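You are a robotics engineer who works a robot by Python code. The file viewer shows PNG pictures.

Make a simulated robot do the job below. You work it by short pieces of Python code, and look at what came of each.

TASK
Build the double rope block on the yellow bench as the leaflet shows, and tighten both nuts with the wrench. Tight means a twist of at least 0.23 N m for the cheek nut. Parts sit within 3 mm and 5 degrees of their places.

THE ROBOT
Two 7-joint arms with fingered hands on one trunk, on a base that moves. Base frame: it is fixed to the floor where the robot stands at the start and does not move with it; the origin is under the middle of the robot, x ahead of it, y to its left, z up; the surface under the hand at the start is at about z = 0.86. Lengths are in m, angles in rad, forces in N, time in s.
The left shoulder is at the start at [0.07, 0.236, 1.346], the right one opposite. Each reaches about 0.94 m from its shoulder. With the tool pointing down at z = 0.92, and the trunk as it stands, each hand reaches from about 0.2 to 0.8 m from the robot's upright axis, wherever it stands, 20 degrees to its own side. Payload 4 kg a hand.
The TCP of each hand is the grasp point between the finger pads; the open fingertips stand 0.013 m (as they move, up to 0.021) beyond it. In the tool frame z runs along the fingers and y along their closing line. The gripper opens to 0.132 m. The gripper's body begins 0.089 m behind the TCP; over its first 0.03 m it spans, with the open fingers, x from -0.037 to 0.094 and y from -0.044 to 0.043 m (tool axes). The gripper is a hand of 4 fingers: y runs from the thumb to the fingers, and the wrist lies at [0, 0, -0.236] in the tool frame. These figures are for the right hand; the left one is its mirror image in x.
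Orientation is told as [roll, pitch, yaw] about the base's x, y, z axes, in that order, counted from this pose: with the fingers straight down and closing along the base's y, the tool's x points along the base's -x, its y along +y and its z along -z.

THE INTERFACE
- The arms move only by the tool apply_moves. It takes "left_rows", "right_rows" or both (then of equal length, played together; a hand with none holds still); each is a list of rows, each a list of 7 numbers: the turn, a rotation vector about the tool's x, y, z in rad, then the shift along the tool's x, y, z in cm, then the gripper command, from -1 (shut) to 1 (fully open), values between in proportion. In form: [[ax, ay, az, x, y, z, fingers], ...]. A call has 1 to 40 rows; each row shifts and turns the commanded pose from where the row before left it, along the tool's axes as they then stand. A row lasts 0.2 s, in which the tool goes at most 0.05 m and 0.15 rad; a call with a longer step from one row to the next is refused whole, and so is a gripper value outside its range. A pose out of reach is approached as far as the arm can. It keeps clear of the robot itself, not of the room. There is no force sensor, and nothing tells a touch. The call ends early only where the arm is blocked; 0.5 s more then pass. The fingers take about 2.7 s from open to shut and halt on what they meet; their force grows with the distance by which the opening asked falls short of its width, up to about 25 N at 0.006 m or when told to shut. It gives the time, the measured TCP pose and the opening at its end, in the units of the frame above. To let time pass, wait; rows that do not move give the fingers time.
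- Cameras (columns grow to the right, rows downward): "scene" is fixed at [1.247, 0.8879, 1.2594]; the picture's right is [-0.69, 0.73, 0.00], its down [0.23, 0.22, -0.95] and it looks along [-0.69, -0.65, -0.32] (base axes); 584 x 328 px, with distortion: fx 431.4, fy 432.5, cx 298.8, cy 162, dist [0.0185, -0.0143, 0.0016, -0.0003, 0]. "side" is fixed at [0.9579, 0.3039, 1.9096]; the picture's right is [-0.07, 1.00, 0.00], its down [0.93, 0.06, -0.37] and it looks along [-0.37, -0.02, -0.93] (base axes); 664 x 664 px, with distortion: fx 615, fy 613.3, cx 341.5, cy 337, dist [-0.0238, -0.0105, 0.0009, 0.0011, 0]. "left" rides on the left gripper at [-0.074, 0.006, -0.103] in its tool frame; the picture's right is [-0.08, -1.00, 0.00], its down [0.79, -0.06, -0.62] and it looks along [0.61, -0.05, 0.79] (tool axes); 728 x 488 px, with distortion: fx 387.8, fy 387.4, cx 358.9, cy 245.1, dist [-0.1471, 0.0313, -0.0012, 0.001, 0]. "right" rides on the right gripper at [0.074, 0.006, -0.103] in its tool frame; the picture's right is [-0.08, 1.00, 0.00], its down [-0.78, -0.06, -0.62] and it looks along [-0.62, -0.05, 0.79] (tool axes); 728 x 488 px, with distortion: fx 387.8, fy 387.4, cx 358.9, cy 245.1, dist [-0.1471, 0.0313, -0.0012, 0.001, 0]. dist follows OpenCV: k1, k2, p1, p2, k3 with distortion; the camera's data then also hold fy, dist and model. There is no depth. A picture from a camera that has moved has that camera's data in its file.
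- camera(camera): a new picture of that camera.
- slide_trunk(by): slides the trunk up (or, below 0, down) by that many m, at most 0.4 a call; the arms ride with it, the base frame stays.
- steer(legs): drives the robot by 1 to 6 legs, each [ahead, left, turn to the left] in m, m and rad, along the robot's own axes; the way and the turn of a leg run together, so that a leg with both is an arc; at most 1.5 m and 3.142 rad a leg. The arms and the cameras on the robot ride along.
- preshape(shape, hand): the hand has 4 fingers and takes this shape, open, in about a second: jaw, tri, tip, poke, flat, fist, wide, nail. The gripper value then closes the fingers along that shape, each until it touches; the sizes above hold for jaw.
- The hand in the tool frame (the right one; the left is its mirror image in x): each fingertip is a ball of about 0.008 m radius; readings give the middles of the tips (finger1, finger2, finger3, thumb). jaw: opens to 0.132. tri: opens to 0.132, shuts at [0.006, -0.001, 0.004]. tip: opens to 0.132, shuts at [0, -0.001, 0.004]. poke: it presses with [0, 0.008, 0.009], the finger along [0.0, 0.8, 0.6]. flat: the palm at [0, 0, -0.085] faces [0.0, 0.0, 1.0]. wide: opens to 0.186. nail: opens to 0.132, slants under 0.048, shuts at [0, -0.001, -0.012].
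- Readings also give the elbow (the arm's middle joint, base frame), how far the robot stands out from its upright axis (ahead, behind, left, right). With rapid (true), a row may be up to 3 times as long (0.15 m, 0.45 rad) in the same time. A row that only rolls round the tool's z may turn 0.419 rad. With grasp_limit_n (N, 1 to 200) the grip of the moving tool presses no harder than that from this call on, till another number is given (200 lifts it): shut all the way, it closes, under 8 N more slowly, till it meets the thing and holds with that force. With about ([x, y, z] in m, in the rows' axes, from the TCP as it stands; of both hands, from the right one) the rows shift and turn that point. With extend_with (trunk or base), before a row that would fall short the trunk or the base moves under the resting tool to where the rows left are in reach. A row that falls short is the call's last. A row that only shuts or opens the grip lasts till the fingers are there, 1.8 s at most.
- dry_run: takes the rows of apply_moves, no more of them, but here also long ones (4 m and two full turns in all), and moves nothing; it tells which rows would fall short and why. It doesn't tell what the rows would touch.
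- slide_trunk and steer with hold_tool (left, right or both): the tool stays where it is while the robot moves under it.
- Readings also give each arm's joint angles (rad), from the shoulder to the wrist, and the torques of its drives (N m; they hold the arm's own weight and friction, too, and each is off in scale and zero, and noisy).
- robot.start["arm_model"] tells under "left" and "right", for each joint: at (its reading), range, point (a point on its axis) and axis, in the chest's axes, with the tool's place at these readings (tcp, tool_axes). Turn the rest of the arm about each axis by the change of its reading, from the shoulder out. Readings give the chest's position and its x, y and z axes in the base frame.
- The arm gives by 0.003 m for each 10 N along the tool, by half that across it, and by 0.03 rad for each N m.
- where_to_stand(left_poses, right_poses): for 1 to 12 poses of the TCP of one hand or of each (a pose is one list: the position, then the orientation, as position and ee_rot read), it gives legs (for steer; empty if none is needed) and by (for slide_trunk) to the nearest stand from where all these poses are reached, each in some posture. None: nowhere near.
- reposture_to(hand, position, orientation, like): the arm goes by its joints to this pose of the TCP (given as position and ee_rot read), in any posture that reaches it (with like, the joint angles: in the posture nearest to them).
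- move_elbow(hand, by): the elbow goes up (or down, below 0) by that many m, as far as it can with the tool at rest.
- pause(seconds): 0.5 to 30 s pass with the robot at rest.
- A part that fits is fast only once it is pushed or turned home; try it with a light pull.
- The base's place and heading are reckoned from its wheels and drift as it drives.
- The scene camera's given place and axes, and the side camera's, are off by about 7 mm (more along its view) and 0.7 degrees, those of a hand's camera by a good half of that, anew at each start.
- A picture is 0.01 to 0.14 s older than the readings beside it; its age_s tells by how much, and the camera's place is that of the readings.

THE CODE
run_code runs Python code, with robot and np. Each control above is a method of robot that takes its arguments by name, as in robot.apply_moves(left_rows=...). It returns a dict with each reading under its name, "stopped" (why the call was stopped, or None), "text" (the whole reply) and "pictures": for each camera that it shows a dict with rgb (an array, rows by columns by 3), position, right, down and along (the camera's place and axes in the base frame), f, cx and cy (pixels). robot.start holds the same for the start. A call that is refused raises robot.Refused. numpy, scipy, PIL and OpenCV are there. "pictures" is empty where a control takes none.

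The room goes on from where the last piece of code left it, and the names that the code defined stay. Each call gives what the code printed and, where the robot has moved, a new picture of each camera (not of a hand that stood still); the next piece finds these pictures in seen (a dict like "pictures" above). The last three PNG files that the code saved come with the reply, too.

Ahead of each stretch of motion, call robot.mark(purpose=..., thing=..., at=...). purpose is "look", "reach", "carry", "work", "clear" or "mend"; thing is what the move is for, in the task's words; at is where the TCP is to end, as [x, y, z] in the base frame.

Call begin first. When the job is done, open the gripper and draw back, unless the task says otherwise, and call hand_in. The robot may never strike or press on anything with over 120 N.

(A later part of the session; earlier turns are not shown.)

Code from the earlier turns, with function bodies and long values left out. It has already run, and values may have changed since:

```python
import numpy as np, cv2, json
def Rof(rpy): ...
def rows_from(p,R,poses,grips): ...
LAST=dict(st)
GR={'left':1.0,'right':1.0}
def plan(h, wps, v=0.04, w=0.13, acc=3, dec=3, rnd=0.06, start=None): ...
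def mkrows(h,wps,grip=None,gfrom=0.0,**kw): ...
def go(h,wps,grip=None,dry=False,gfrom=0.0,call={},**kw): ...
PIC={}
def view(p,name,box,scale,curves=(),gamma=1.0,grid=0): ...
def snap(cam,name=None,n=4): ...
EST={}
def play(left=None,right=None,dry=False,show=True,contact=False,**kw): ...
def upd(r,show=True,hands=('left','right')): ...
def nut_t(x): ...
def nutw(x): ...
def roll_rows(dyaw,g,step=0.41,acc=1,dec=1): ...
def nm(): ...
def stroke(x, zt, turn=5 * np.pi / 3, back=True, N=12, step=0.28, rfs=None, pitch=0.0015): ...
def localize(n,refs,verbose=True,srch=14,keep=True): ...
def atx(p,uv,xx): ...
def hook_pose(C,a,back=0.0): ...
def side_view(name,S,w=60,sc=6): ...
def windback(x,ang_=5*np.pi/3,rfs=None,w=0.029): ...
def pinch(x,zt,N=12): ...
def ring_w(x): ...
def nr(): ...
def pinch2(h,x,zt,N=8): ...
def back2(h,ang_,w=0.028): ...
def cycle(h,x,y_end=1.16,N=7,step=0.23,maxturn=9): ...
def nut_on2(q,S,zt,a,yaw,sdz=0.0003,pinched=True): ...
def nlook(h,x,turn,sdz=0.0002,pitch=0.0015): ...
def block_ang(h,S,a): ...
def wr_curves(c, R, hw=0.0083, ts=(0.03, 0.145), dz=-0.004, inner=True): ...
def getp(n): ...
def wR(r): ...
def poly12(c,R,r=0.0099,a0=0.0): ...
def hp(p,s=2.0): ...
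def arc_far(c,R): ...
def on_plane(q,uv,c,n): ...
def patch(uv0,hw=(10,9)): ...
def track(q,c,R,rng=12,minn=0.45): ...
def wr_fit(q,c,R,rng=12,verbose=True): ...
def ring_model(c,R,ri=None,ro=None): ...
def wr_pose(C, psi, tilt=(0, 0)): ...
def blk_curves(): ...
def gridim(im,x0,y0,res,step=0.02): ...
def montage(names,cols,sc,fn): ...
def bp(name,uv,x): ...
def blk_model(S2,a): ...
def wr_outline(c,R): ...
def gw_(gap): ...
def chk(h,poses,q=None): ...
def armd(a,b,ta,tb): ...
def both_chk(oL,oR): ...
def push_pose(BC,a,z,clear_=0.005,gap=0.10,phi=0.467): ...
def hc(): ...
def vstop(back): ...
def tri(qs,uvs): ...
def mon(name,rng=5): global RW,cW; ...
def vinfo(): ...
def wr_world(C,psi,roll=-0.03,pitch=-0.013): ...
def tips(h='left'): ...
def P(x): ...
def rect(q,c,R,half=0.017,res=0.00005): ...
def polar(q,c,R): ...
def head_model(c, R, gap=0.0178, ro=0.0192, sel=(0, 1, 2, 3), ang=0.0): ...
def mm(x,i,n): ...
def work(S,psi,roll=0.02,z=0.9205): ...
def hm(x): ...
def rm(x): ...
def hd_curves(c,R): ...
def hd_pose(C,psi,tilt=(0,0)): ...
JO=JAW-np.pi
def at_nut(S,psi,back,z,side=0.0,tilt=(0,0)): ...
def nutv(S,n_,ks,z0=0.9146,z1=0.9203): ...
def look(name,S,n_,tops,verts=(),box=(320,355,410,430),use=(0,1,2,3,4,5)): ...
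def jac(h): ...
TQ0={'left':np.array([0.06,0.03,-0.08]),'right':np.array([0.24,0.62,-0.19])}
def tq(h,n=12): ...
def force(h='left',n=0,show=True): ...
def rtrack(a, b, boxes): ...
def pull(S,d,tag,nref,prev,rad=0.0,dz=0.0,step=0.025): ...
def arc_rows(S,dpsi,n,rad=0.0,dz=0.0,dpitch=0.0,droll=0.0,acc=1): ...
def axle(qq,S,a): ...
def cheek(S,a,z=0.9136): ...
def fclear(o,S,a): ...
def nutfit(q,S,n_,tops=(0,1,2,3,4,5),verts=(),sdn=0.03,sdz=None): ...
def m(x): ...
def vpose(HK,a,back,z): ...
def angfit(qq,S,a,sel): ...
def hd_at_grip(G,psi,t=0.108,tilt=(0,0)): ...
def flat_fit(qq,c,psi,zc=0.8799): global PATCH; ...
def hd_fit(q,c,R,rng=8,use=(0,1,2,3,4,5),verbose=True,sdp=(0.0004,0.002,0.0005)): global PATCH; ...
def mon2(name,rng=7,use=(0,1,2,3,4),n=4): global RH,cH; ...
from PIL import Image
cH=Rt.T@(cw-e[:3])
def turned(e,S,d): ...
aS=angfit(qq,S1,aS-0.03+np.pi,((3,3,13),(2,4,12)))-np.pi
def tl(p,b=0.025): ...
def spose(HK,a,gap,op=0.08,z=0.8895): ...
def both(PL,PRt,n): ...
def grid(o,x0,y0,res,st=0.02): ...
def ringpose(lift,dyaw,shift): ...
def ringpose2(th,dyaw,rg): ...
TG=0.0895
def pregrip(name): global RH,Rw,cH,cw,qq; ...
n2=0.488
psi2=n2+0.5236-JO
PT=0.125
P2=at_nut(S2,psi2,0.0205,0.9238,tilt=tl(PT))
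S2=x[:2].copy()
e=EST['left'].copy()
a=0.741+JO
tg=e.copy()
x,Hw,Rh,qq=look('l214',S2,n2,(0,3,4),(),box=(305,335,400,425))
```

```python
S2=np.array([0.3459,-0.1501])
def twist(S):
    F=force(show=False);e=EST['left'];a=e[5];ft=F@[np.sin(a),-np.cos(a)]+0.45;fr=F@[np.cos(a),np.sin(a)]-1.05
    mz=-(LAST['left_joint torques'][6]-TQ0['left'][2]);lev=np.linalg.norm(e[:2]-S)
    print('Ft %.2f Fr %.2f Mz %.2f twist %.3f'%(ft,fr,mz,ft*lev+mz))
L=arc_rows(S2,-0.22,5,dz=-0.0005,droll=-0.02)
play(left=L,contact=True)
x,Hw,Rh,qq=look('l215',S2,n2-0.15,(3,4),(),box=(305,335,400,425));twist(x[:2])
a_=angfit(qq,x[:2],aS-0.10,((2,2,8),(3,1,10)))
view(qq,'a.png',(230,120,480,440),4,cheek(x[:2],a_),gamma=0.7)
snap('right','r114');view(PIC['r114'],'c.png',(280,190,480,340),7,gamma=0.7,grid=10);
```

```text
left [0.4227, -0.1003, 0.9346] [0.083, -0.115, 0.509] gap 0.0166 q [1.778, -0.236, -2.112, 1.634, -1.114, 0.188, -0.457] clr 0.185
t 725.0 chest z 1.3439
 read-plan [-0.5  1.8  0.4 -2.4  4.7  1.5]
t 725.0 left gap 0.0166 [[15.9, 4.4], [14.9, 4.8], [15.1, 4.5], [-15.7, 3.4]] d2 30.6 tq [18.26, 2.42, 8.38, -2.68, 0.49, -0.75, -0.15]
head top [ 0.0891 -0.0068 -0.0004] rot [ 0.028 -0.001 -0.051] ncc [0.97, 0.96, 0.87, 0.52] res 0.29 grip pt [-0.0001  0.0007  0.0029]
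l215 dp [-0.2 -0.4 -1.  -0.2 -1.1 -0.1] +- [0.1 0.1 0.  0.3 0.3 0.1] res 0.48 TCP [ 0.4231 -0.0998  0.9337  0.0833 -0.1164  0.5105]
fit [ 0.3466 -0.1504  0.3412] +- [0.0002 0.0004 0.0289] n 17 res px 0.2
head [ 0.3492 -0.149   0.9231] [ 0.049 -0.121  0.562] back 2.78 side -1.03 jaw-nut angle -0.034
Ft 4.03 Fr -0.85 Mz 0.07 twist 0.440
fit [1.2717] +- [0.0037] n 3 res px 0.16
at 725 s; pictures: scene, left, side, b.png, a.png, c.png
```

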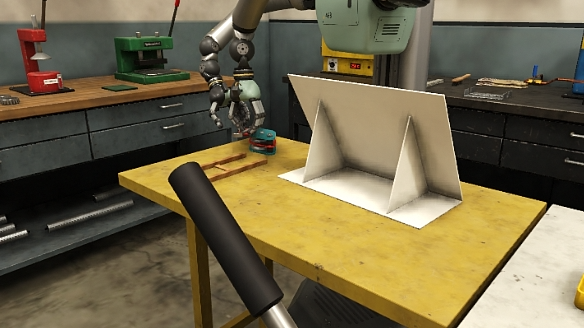

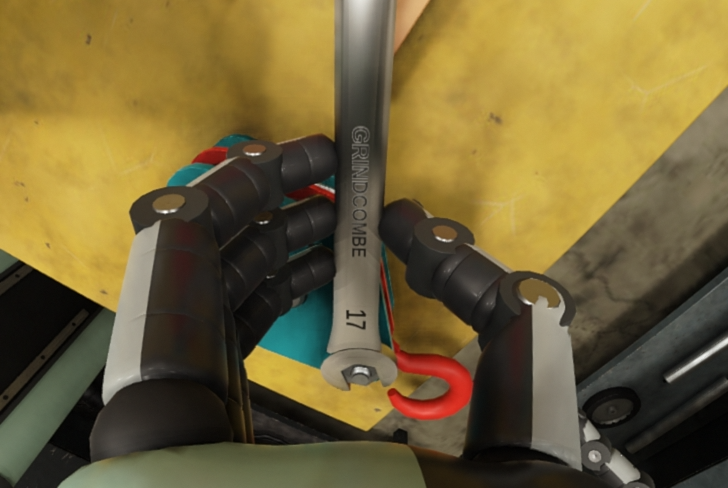

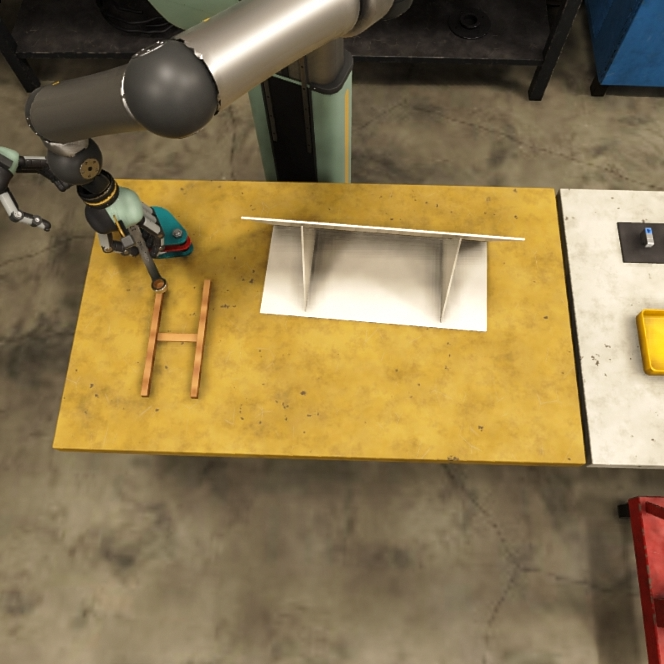

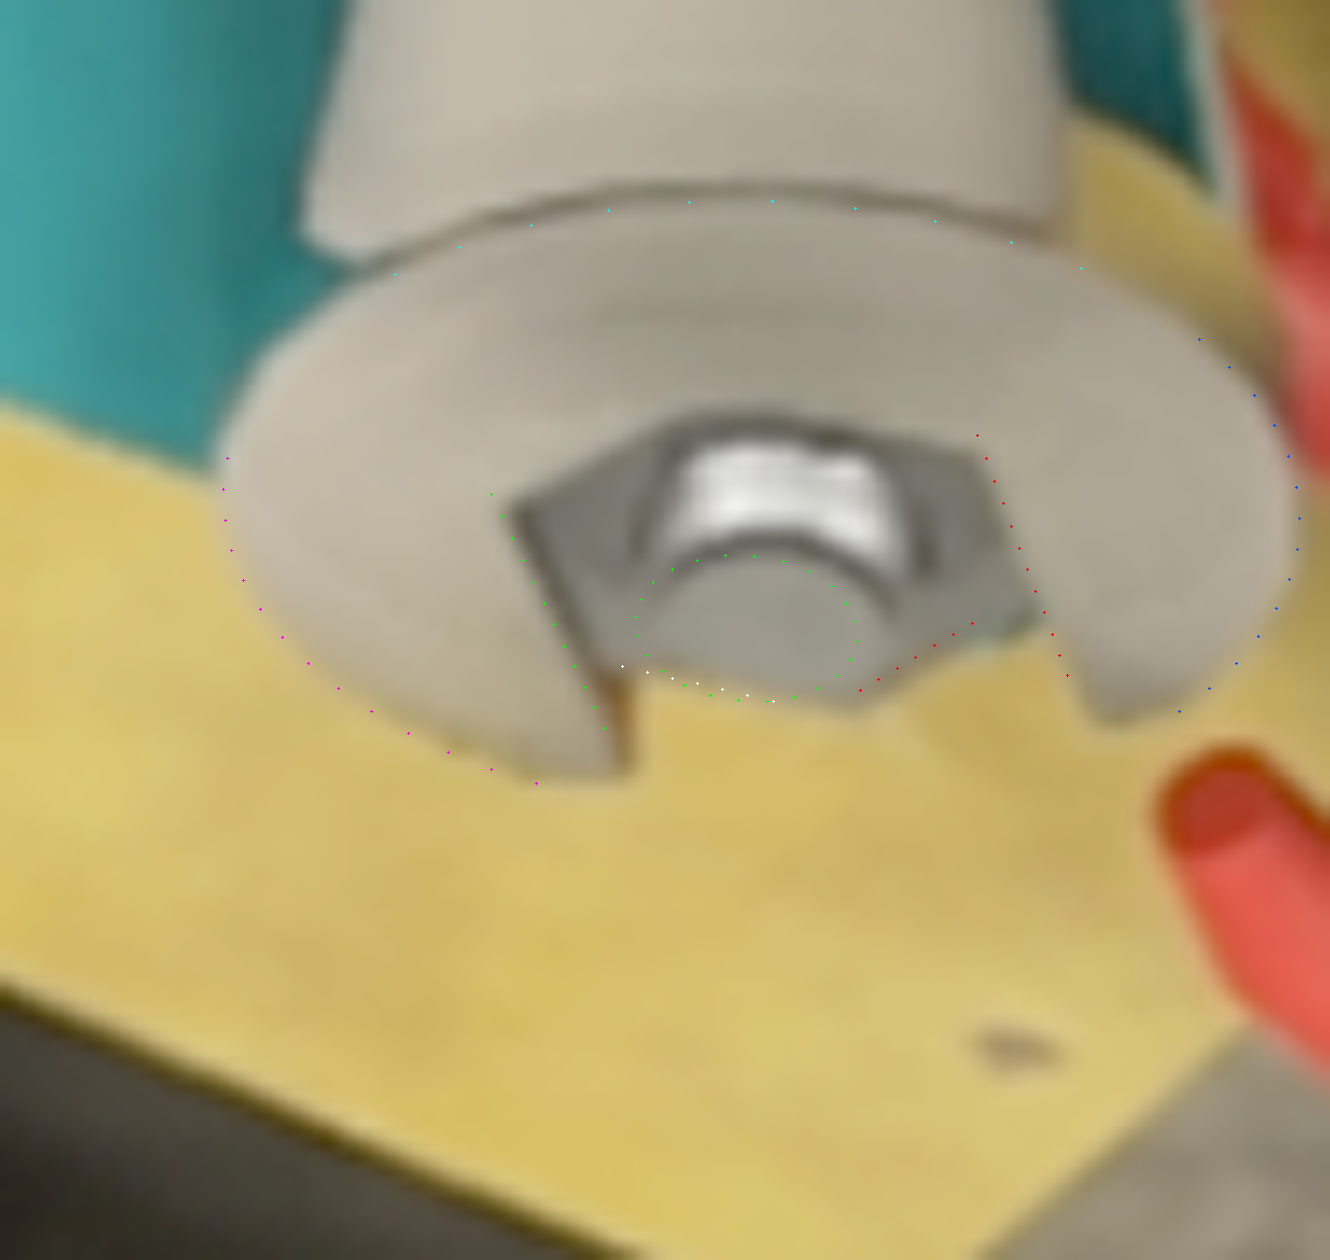

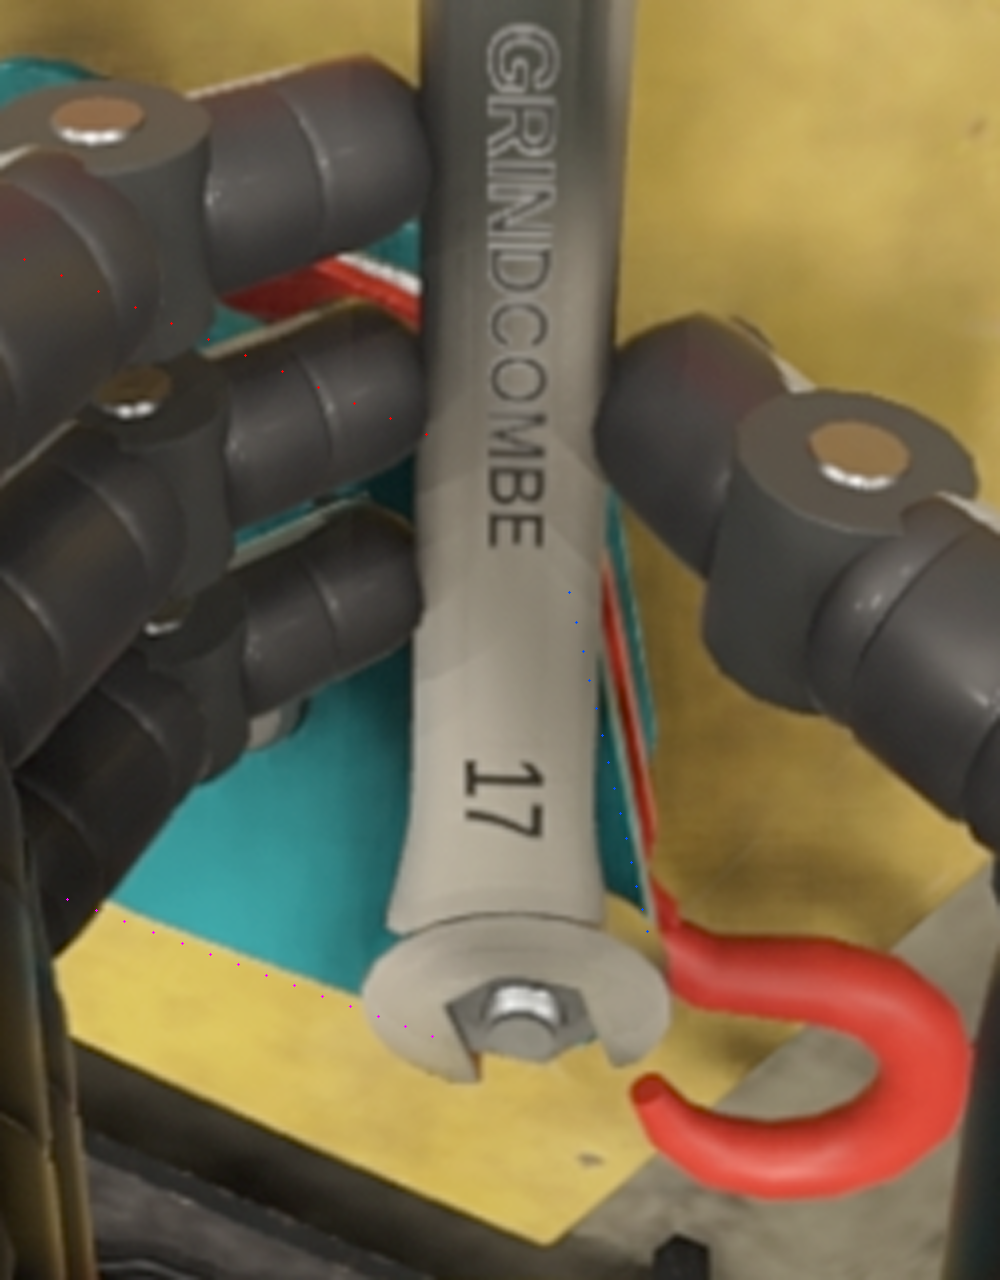

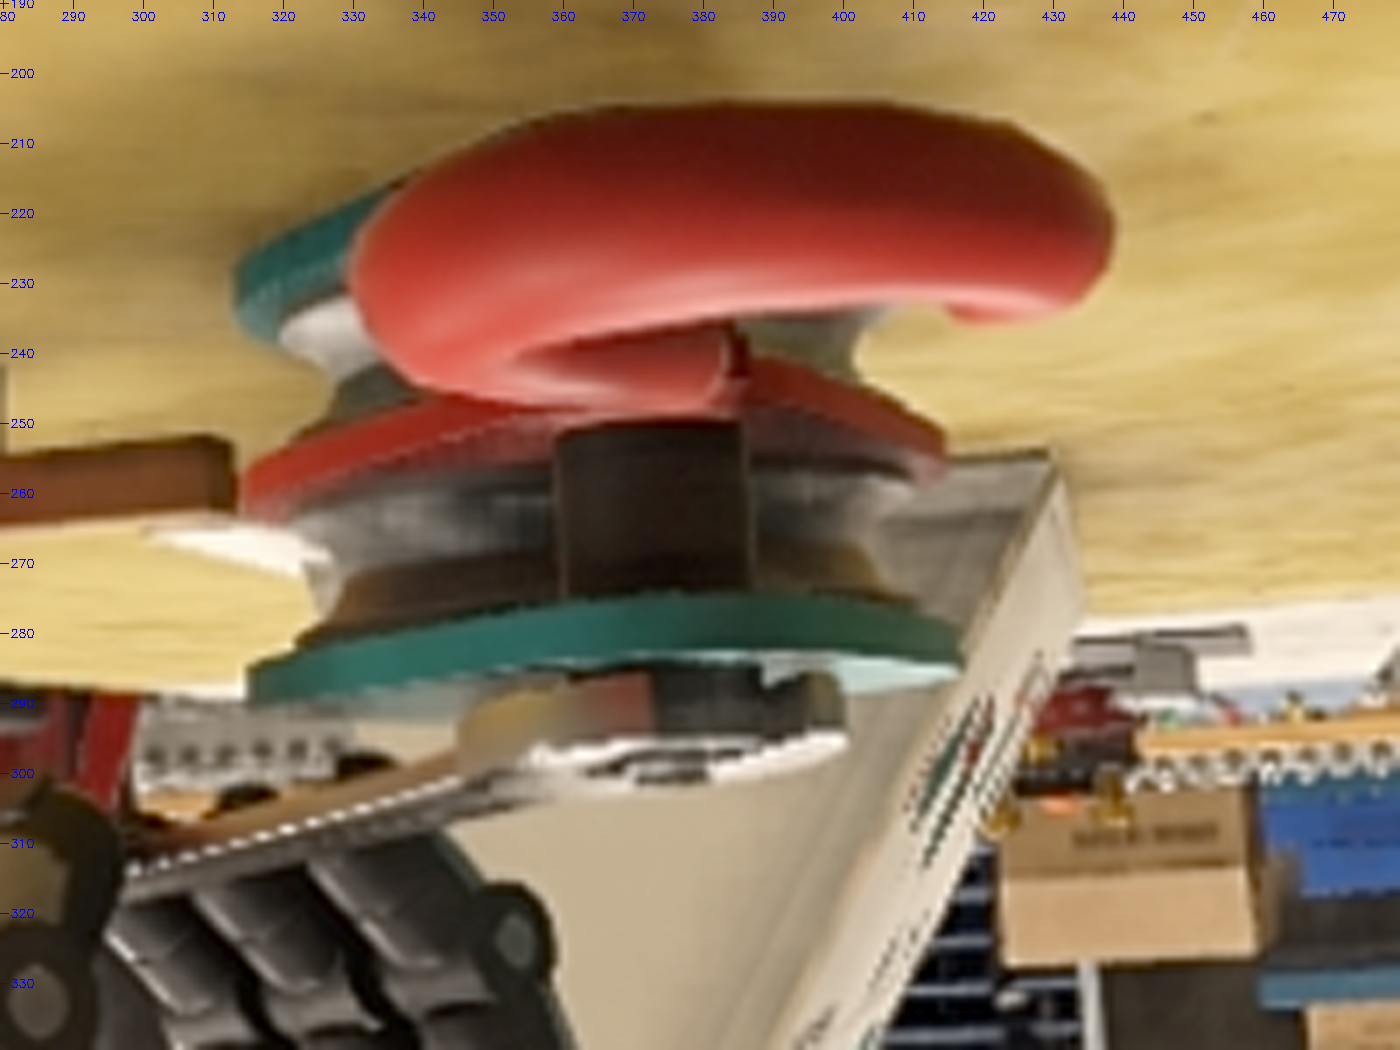

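```python
for i in range(2):
    upd(robot.pause(seconds=0.5),show=False);print(LAST['left_joint torques']);twist(x[:2])
x,Hw,Rh,qq=look('l216',np.array([0.3471,-0.1512]),0.35,(3,4),(),box=(305,335,400,425))
```

```text
[18.56, 2.73, 8.63, -2.52, 0.37, -0.81, -0.15]
Ft 4.09 Fr -0.38 Mz 0.07 twist 0.445
[18.53, 2.69, 8.58, -2.51, 0.37, -0.76, -0.16]
Ft 3.90 Fr -0.48 Mz 0.08 twist 0.437
t 726.0 left gap 0.0165 [[15.9, 4.4], [14.9, 4.8], [15.1, 4.5], [-15.7, 3.4]] d2 30.6 tq [18.53, 2.69, 8.58, -2.51, 0.37, -0.76, -0.16]
head top [ 0.089  -0.0069 -0.0005] rot [ 0.033  0.    -0.054] ncc [0.97, 0.97, 0.86, 0.51] res 0.22 grip pt [-0.0002  0.0007  0.0029]
l216 dp [-0.1 -0.2 -1.1 -0.6  0.7  0.9] +- [0.1 0.1 0.  0.3 0.3 0.1] res 0.48 TCP [ 0.4231 -0.0999  0.9335  0.0846 -0.1152  0.5085]
fit [ 0.3469 -0.1514  0.3504] +- [0.0001 0.0001 0.0273] n 36 res px 0.1
head [ 0.3492 -0.149   0.9232] [ 0.045 -0.119  0.562] back 3.35 side -0.13 jaw-nut angle -0.043
at 726 s; pictures: scene, side, b.png
```

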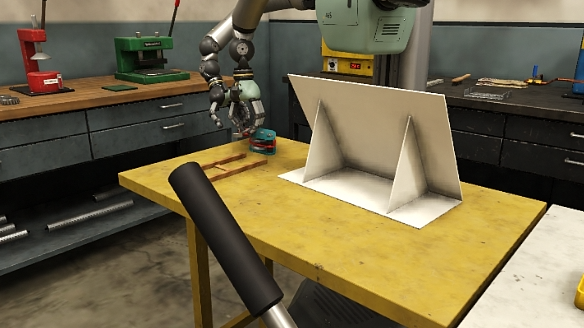

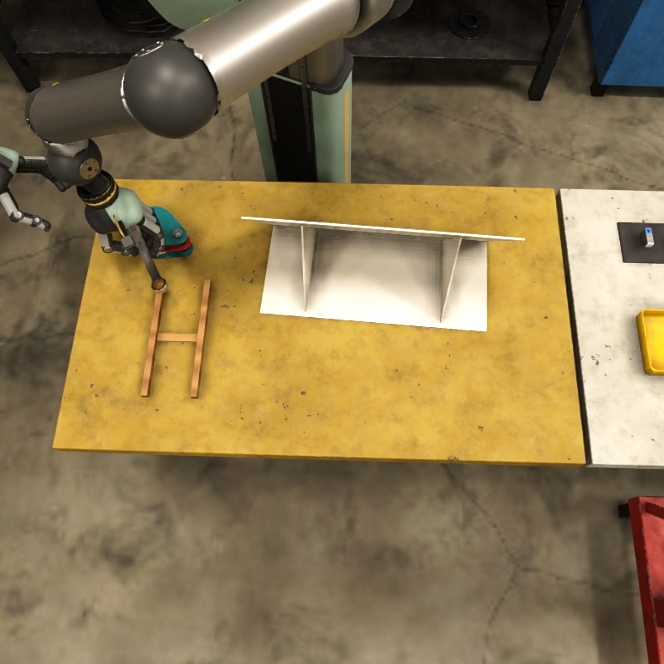

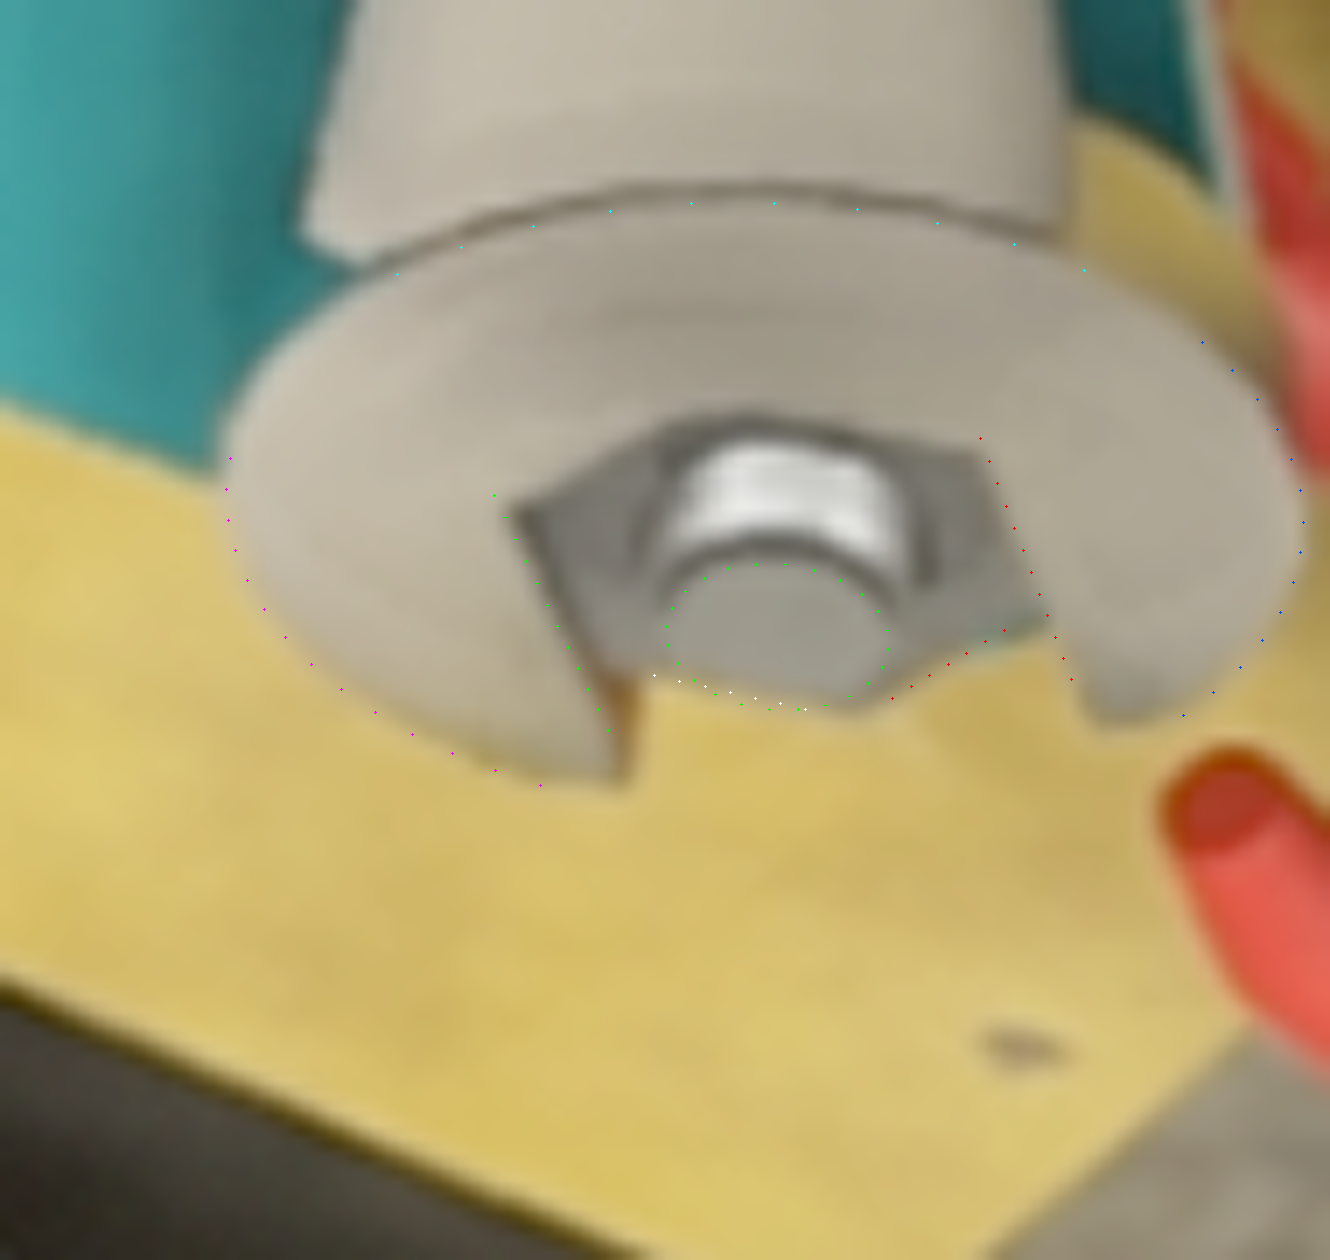

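```python
e=EST['left'].copy();S2=x[:2].copy();n2=float(x[2]);aS=1.272
ps=[turned(e,S2,0.098*s) for s in (0.35,0.8,1.0)]
a2=n2+np.pi/6;u2=np.array([np.cos(a2),np.sin(a2)]);b=ps[-1].copy()
for s in (0.003,0.008,0.014,0.020,0.024):
    o=b.copy();o[:2]+=s*u2;o[2]+=0.12*s;ps.append(o)
print([fclear(o,S2,aS) for o in ps])
robot.mark(purpose='clear',thing='wrench off the tightened nut',at=[float(v) for v in ps[-1][:3]])
play(left=rows_from(e[:3],Rof(e[3:]),[(o[:3],Rof(o[3:])) for o in ps],[GR['left']]*len(ps)))
x,Hw,Rh,qq=look('l217',S2,n2,(0,3,4),(1,4),box=(305,335,400,425));twist(x[:2])
a_=angfit(qq,x[:2],aS,((2,2,8),(3,1,10)));print('nut rel',x[2]-a_-np.pi/3)
view(qq,'a.png',(230,120,480,440),4,cheek(x[:2],a_),gamma=0.7);
```

```text
[np.float64(5.6), np.float64(5.6), np.float64(5.6), np.float64(6.0), np.float64(6.6), np.float64(7.3), np.float64(8.0), np.float64(8.7)]
left [0.4342, -0.0773, 0.9377] [0.081, -0.118, 0.603] gap 0.0157 q [1.78, -0.155, -2.105, 1.703, -1.124, 0.162, -0.377] clr 0.164
t 727.9 chest z 1.3443
 read-plan [ 2.1 -2.   1.3 -3.6 -2.8 -0.9]
t 727.9 left gap 0.0157 [[14.2, 5.1], [13.8, 4.7], [13.8, 5.1], [-15.7, 3.4]] d2 29.5 tq [18.3, 2.26, 7.93, -0.84, -0.26, 0.09, -0.12]
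head top [ 0.0893 -0.0046 -0.0002] rot [ 0.023 -0.    -0.016] ncc [0.97, 0.97, 0.93, 0.7] res 0.43 grip pt [-0.0001 -0.0003  0.0031]
l217 dp [-0.8  0.6 -0.5 -0.3  0.5 -0.4] +- [0.1 0.1 0.  0.3 0.3 0.1] res 0.42 TCP [ 0.4341 -0.0754  0.937   0.0809 -0.1174  0.6043]
fit [ 0.3467 -0.1516  0.3402] +- [0.0001 0.0001 0.0265] n 44 res px 0.29
head [ 0.3637 -0.1296  0.9264] [ 0.056 -0.119  0.621] back 27.81 side 0.62 jaw-nut angle 0.025
Ft -0.17 Fr -0.18 Mz 0.04 twist 0.020
fit [1.2601] +- [0.0034] n 7 res px 0.2
nut rel -1.9670469602180822
at 728 s; pictures: scene, left, side, b.png, a.png
```

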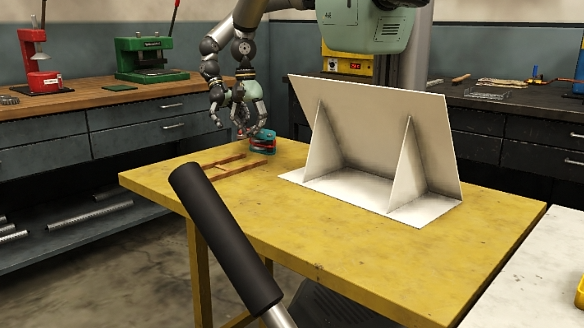

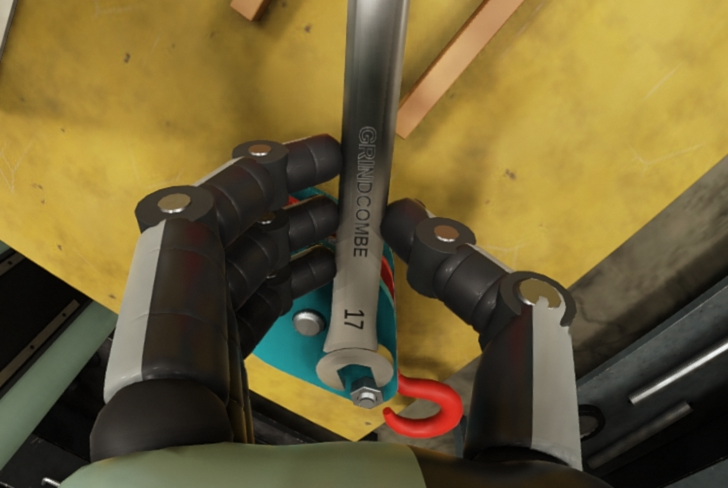

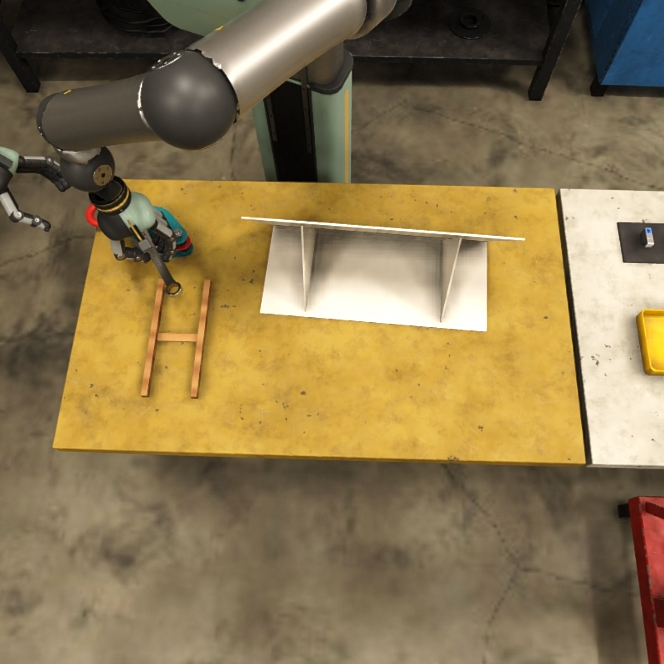

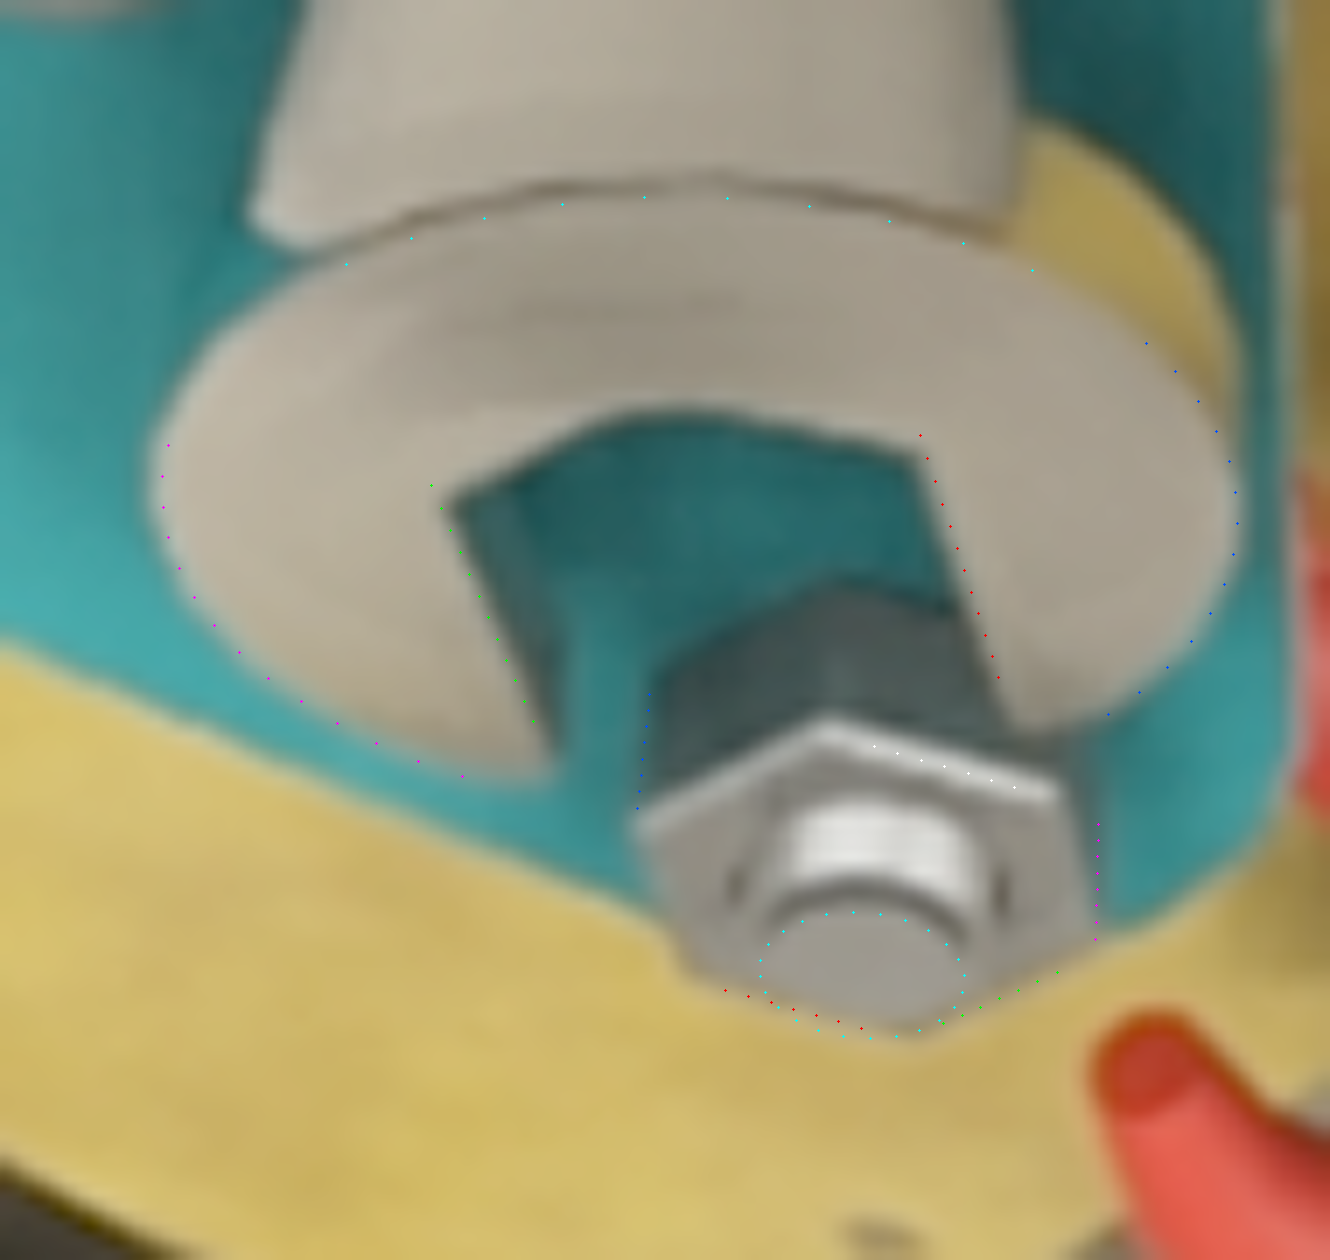

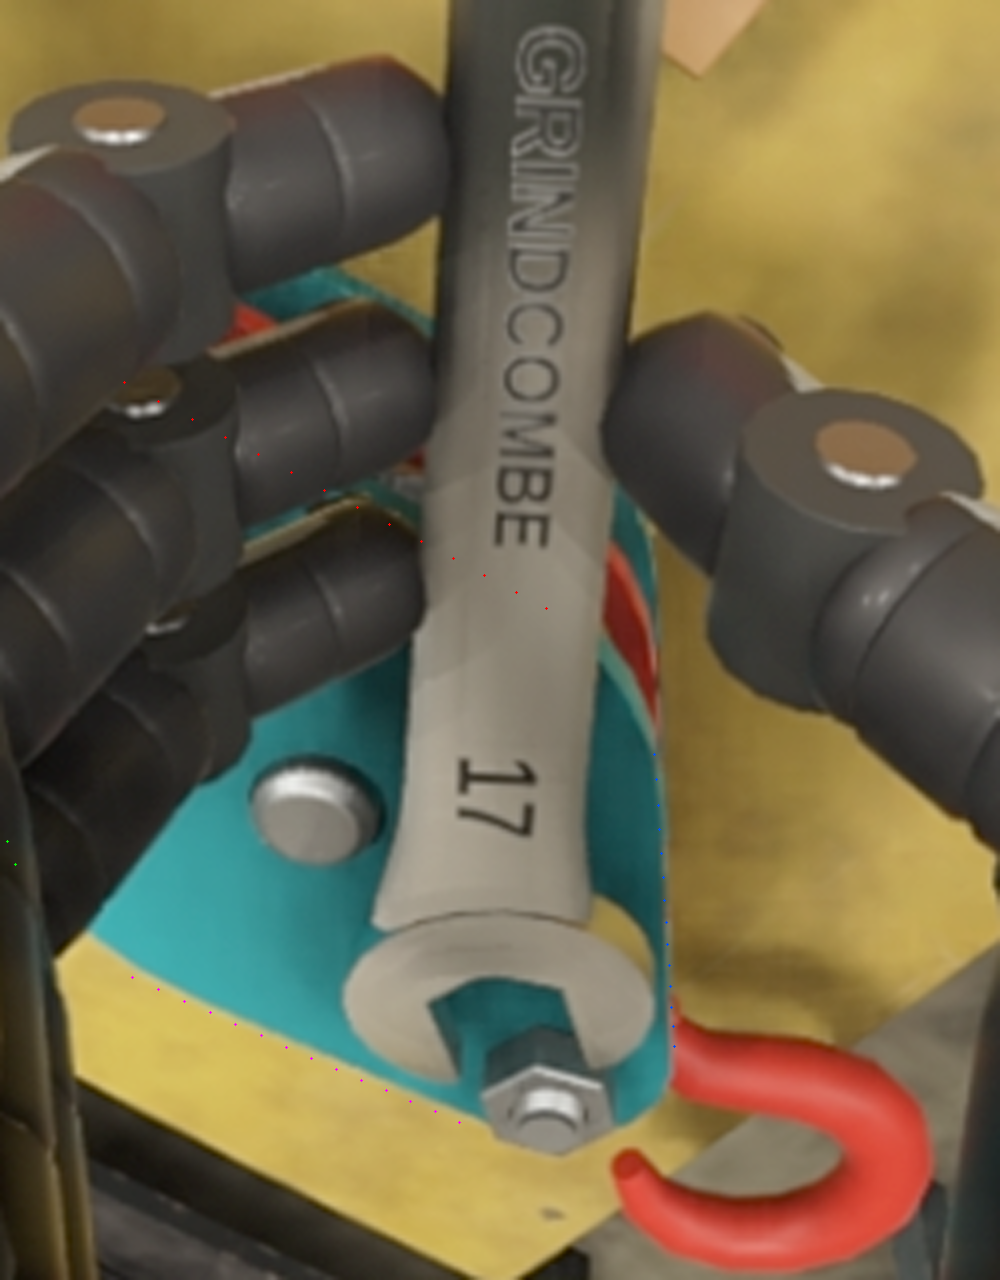

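```python
S2=x[:2].copy();aS=float(a_)
HOME_R=np.array([0.5712,0.4252]);HOME_H=np.array([0.5638,0.609])
psiH=4.745;uh=np.array([np.cos(psiH),np.sin(psiH)])
GH=(HOME_R+HOME_H)/2-uh*(0.0921-TG);print(GH)
PH=hd_at_grip(np.r_[GH,0.872],psiH,t=TG,tilt=(0.015,0));PH[5]%=2*np.pi;print(PH.round(4))
e=EST['left']
WP=[np.array([0.445,-0.070,0.962,0.06,-0.07,0.72]),np.array([0.60,-0.045,0.955,0.03,0,1.55]),np.array([0.655,0.13,0.945,0.03,0,2.55]),np.array([0.65,0.40,0.93,0.03,0,3.95]),np.r_[PH[0]+0.006,PH[1]-0.004,0.905,PH[3:]]]
w0,out=plan('left',WP,v=0.04,w=0.145,rnd=0.07,acc=3,dec=3);print(len(out))
_=chk('left',list(out[::3])+[out[-1],PH])
L=mkrows('left',WP,v=0.04,w=0.145,rnd=0.07,acc=3,dec=3)
print(np.abs(np.array(L)[:,:3]).max(),np.linalg.norm(np.array(L)[:,:3],axis=1).max())
r=robot.dry_run(left_rows=L);print(r['text'])
for o in out[:7]: print((o[:3]+Rof(o[3:])@cH).round(3),fclear(o,S2,aS))
```

```text
[0.5674 0.5197]
[0.5676 0.5198 0.8751 0.0381 0.0006 4.7288]
32
left [ 0.437 -0.074  0.944  0.075 -0.104  0.637] [ 1.79 -0.12 -2.1   1.71 -1.12  0.17 -0.37] 0.0 leaflet 0.16 elbow [0.5  0.12 1.4 ] wrist [ 0.41 -0.11  1.26]
left [ 0.488 -0.063  0.959  0.052 -0.051  0.951] [ 1.78  0.03 -2.08  1.67 -1.12  0.2  -0.24] 0.0 leaflet 0.152 elbow [0.52 0.17 1.4 ] wrist [ 0.48 -0.08  1.27]
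left [ 0.564 -0.046  0.956  0.037 -0.017  1.377] [ 1.74  0.15 -2.07  1.51 -1.12  0.23 -0.06] 0.0 leaflet 0.154 elbow [0.54 0.2  1.39] wrist [ 0.56 -0.05  1.27]
left [ 0.613  0.001  0.952  0.03  -0.001  1.805] [ 1.71  0.3  -2.05  1.49 -1.13  0.19  0.2 ] 0.0 leaflet 0.145 elbow [0.55 0.25 1.38] wrist [0.61 0.   1.27]
left [0.637 0.075 0.948 0.03  0.    2.233] [ 1.69  0.5  -2.03  1.57 -1.15  0.13  0.49] 0.0 leaflet 0.133 elbow [0.55 0.32 1.37] wrist [0.63 0.08 1.26]
left [0.652 0.152 0.944 0.03  0.    2.661] [ 1.68  0.71 -2.02  1.64 -1.16  0.08  0.78] 0.0 leaflet 0.138 elbow [0.54 0.39 1.36] wrist [0.65 0.16 1.26]
left [0.653 0.234 0.939 0.03  0.    3.089] [ 1.67  0.92 -2.02  1.71 -1.17  0.03  1.06] 0.0 leaflet 0.133 elbow [0.51 0.46 1.36] wrist [0.65 0.24 1.25]
left [0.652 0.316 0.935 0.03  0.    3.516] [ 1.66  1.11 -2.01  1.73 -1.18 -0.    1.31] 0.0 leaflet 0.126 elbow [0.47 0.52 1.35] wrist [0.65 0.33 1.25]
left [0.641 0.395 0.928 0.031 0.    3.944] [ 1.65  1.29 -2.01  1.72 -1.18 -0.03  1.56] 0.0 leaflet 0.111 elbow [0.43 0.56 1.34] wrist [0.64 0.4  1.24]
left [0.609 0.463 0.916 0.034 0.    4.372] [ 1.64  1.47 -2.02  1.76 -1.16 -0.07  1.83] 0.0 leaflet 0.073 elbow [0.37 0.6  1.34] wrist [0.6  0.47 1.23]
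left [0.577 0.511 0.906 0.038 0.001 4.693] [ 1.62  1.61 -2.04  1.78 -1.13 -0.1   2.04] 0.0 leaflet 0.038 elbow [0.33 0.62 1.33] wrist [0.57 0.52 1.22]
left [0.574 0.516 0.905 0.038 0.001 4.729] [ 1.62  1.62 -2.04  1.78 -1.13 -0.1   2.06] 0.0 leaflet 0.034 elbow [0.33 0.62 1.33] wrist [0.57 0.52 1.22]
left [0.568 0.52  0.875 0.038 0.001 4.729] [ 1.57  1.6  -2.1   1.75 -1.02 -0.1   2.05] 0.0 leaflet 0.027 elbow [0.33 0.62 1.33] wrist [0.56 0.53 1.19]
0.14256861317948655 0.1426327931226794
every row is in reach
left fingertips at the last pose, as now bent (base frame): [[0.59, 0.492, 0.9], [0.588, 0.515, 0.9], [0.588, 0.538, 0.9], [0.558, 0.514, 0.901]]
[ 0.368 -0.13   0.935] 17.0
[ 0.38  -0.132  0.947] 29.6
[ 0.405 -0.135  0.952] 42.6
[ 0.44  -0.138  0.955] 62.6
[ 0.478 -0.14   0.955] 81.7
[ 0.516 -0.14   0.955] 103.4
[ 0.552 -0.135  0.955] 125.4
at 728 s; pictures: scene, side
```

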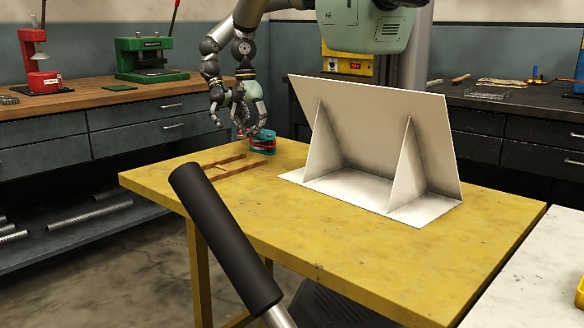

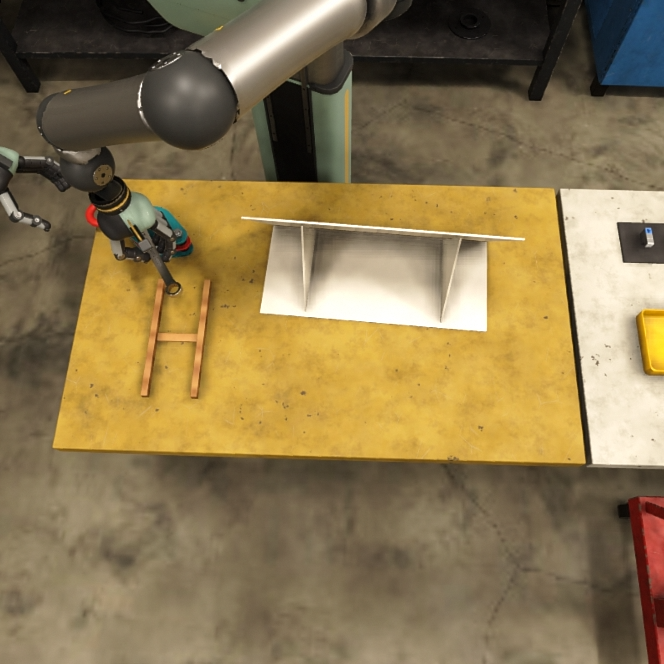

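```python
robot.mark(purpose='carry',thing='wrench back to its place',at=[float(v) for v in PH[:3]])
play(left=L)
q=mon2('l218')
Image.fromarray(q['rgb']).resize((1456,976),Image.LANCZOS).save('a.png');print(EST['left'].round(4))
```

```text
left [0.5755, 0.5145, 0.9052] [0.038, -0.001, -1.557] gap 0.0157 q [1.545, 1.625, -1.957, 1.805, -1.134, -0.11, 2.077] clr 0.032
t 735.4 chest z 1.345
 read-plan [ 1.4  0.   0.2 -0.1 -1.6 -0. ]
t 735.4 left gap 0.0157 [[14.9, 3.7], [15.5, 5.0], [14.6, 4.7], [-15.7, 3.4]] d2 31.2 tq [7.49, 0.62, 9.21, 0.6, 0.11, -0.04, -0.07]
head top [ 0.0896 -0.0032  0.003 ] rot [ 0.027 -0.034 -0.   ] ncc [0.88, 0.78, 0.72, 0.84, 0.95] res 0.39 grip pt [ 0.0001 -0.0002  0.0032]
[ 0.5741  0.5158  0.9051  0.0381 -0.     -1.5544]
at 735 s; pictures: scene, left, side, a.png
```

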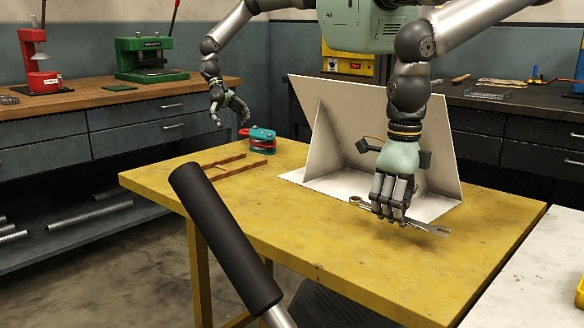

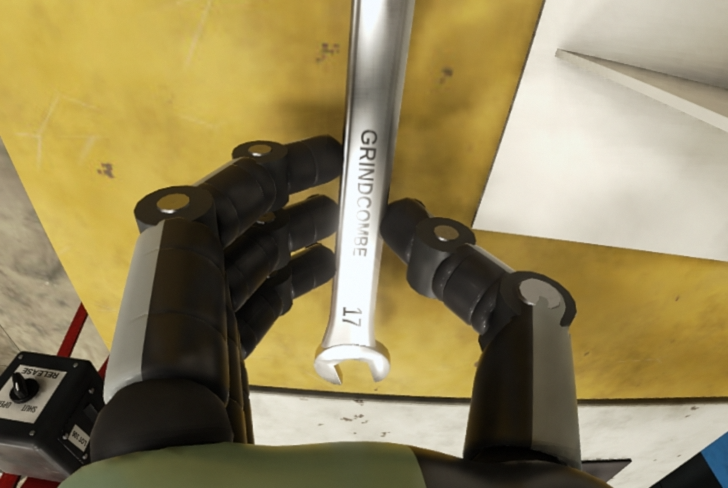

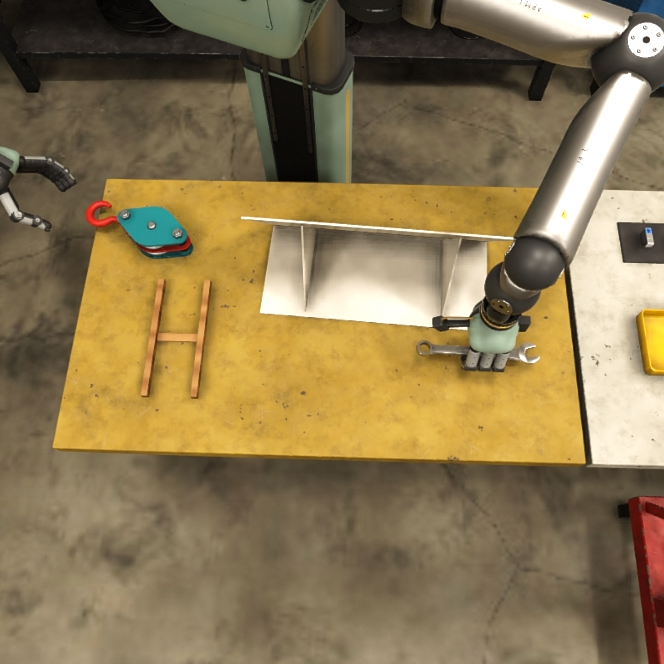

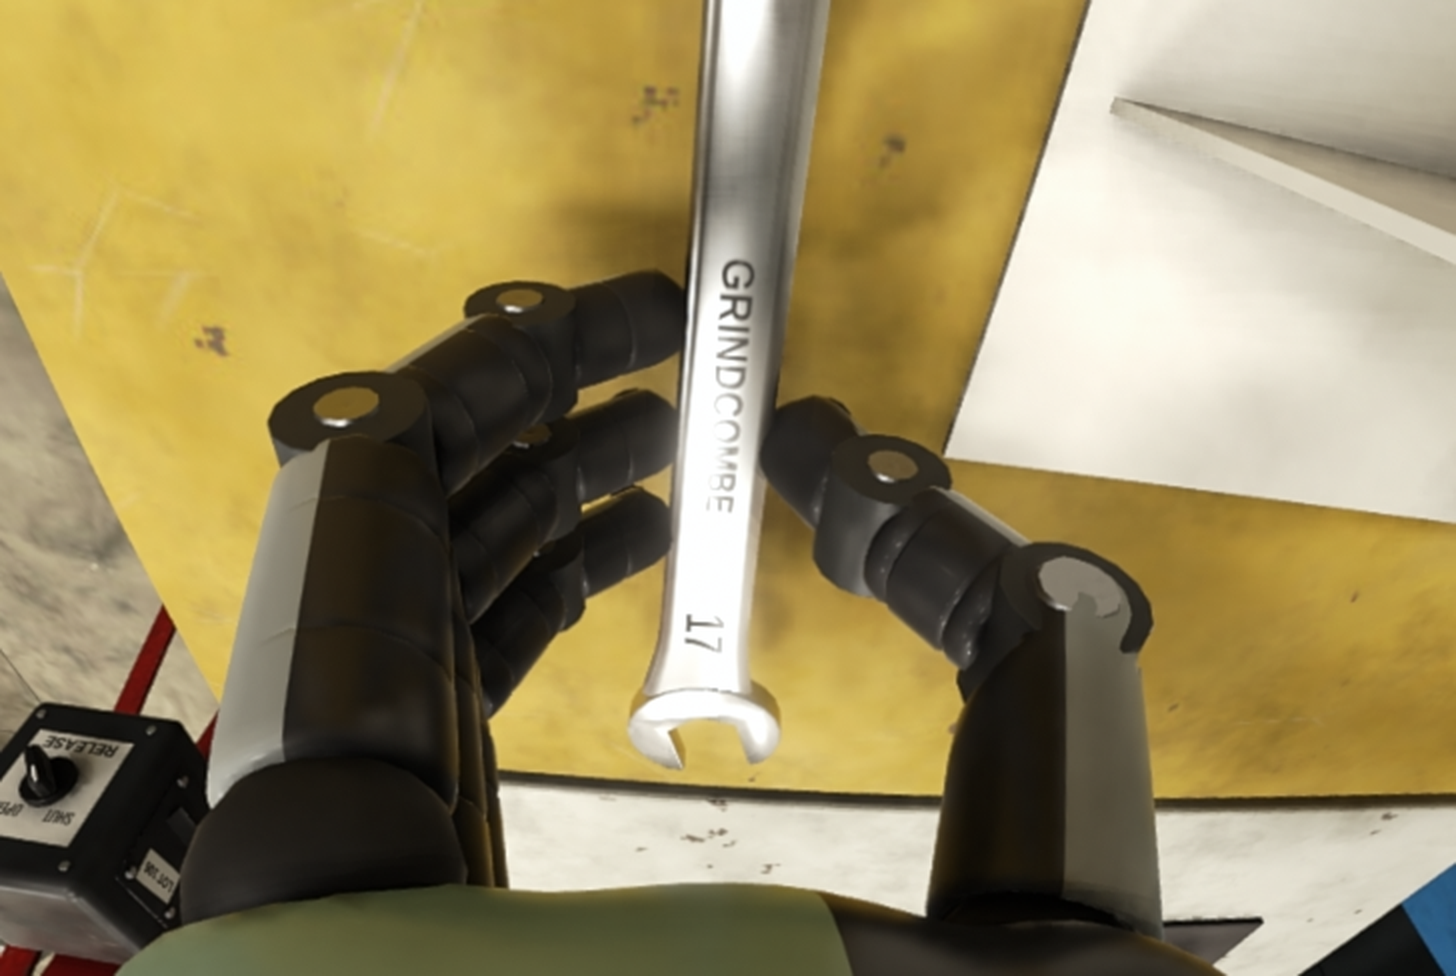

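```python
e=EST['left'].copy();tg=np.array([0.570,0.520,0.8752,0.02,0.0,-1.54])
u=[0.08,0.24,0.45,0.66,0.84,0.95,1.0,1.0]
ps=[((e+(tg-e)*s)[:3],Rof((e+(tg-e)*s)[3:])) for s in u]
L=rows_from(e[:3],Rof(e[3:]),ps,[GR['left']]*len(ps))+[[0,0,0,0,0,0,gw_(g)] for g in (0.018,0.024,0.032,0.04)]
play(left=L,contact=True);tips()
q=snap('left','l219');Image.fromarray(q['rgb']).resize((1456,976),Image.LANCZOS).save('a.png')
```

```text
left [0.5698, 0.5188, 0.8752] [0.019, 0.0, -1.539] gap 0.0399 q [1.482, 1.583, -1.998, 1.752, -1.042, -0.099, 2.08] clr 0.031
t 739.1 chest z 1.345
 read-plan [-0.8  0.2  0.  -1.  -0.   3.6]
t 739.1 left gap 0.0399 [[27.5, 4.9], [28.0, 4.1], [27.8, 5.1], [-29.2, 2.9]] d2 57.2 tq [7.18, 2.1, 8.37, 0.66, 0.12, -0.03, -0.07]
at 739 s; pictures: scene, left, side, a.png
```

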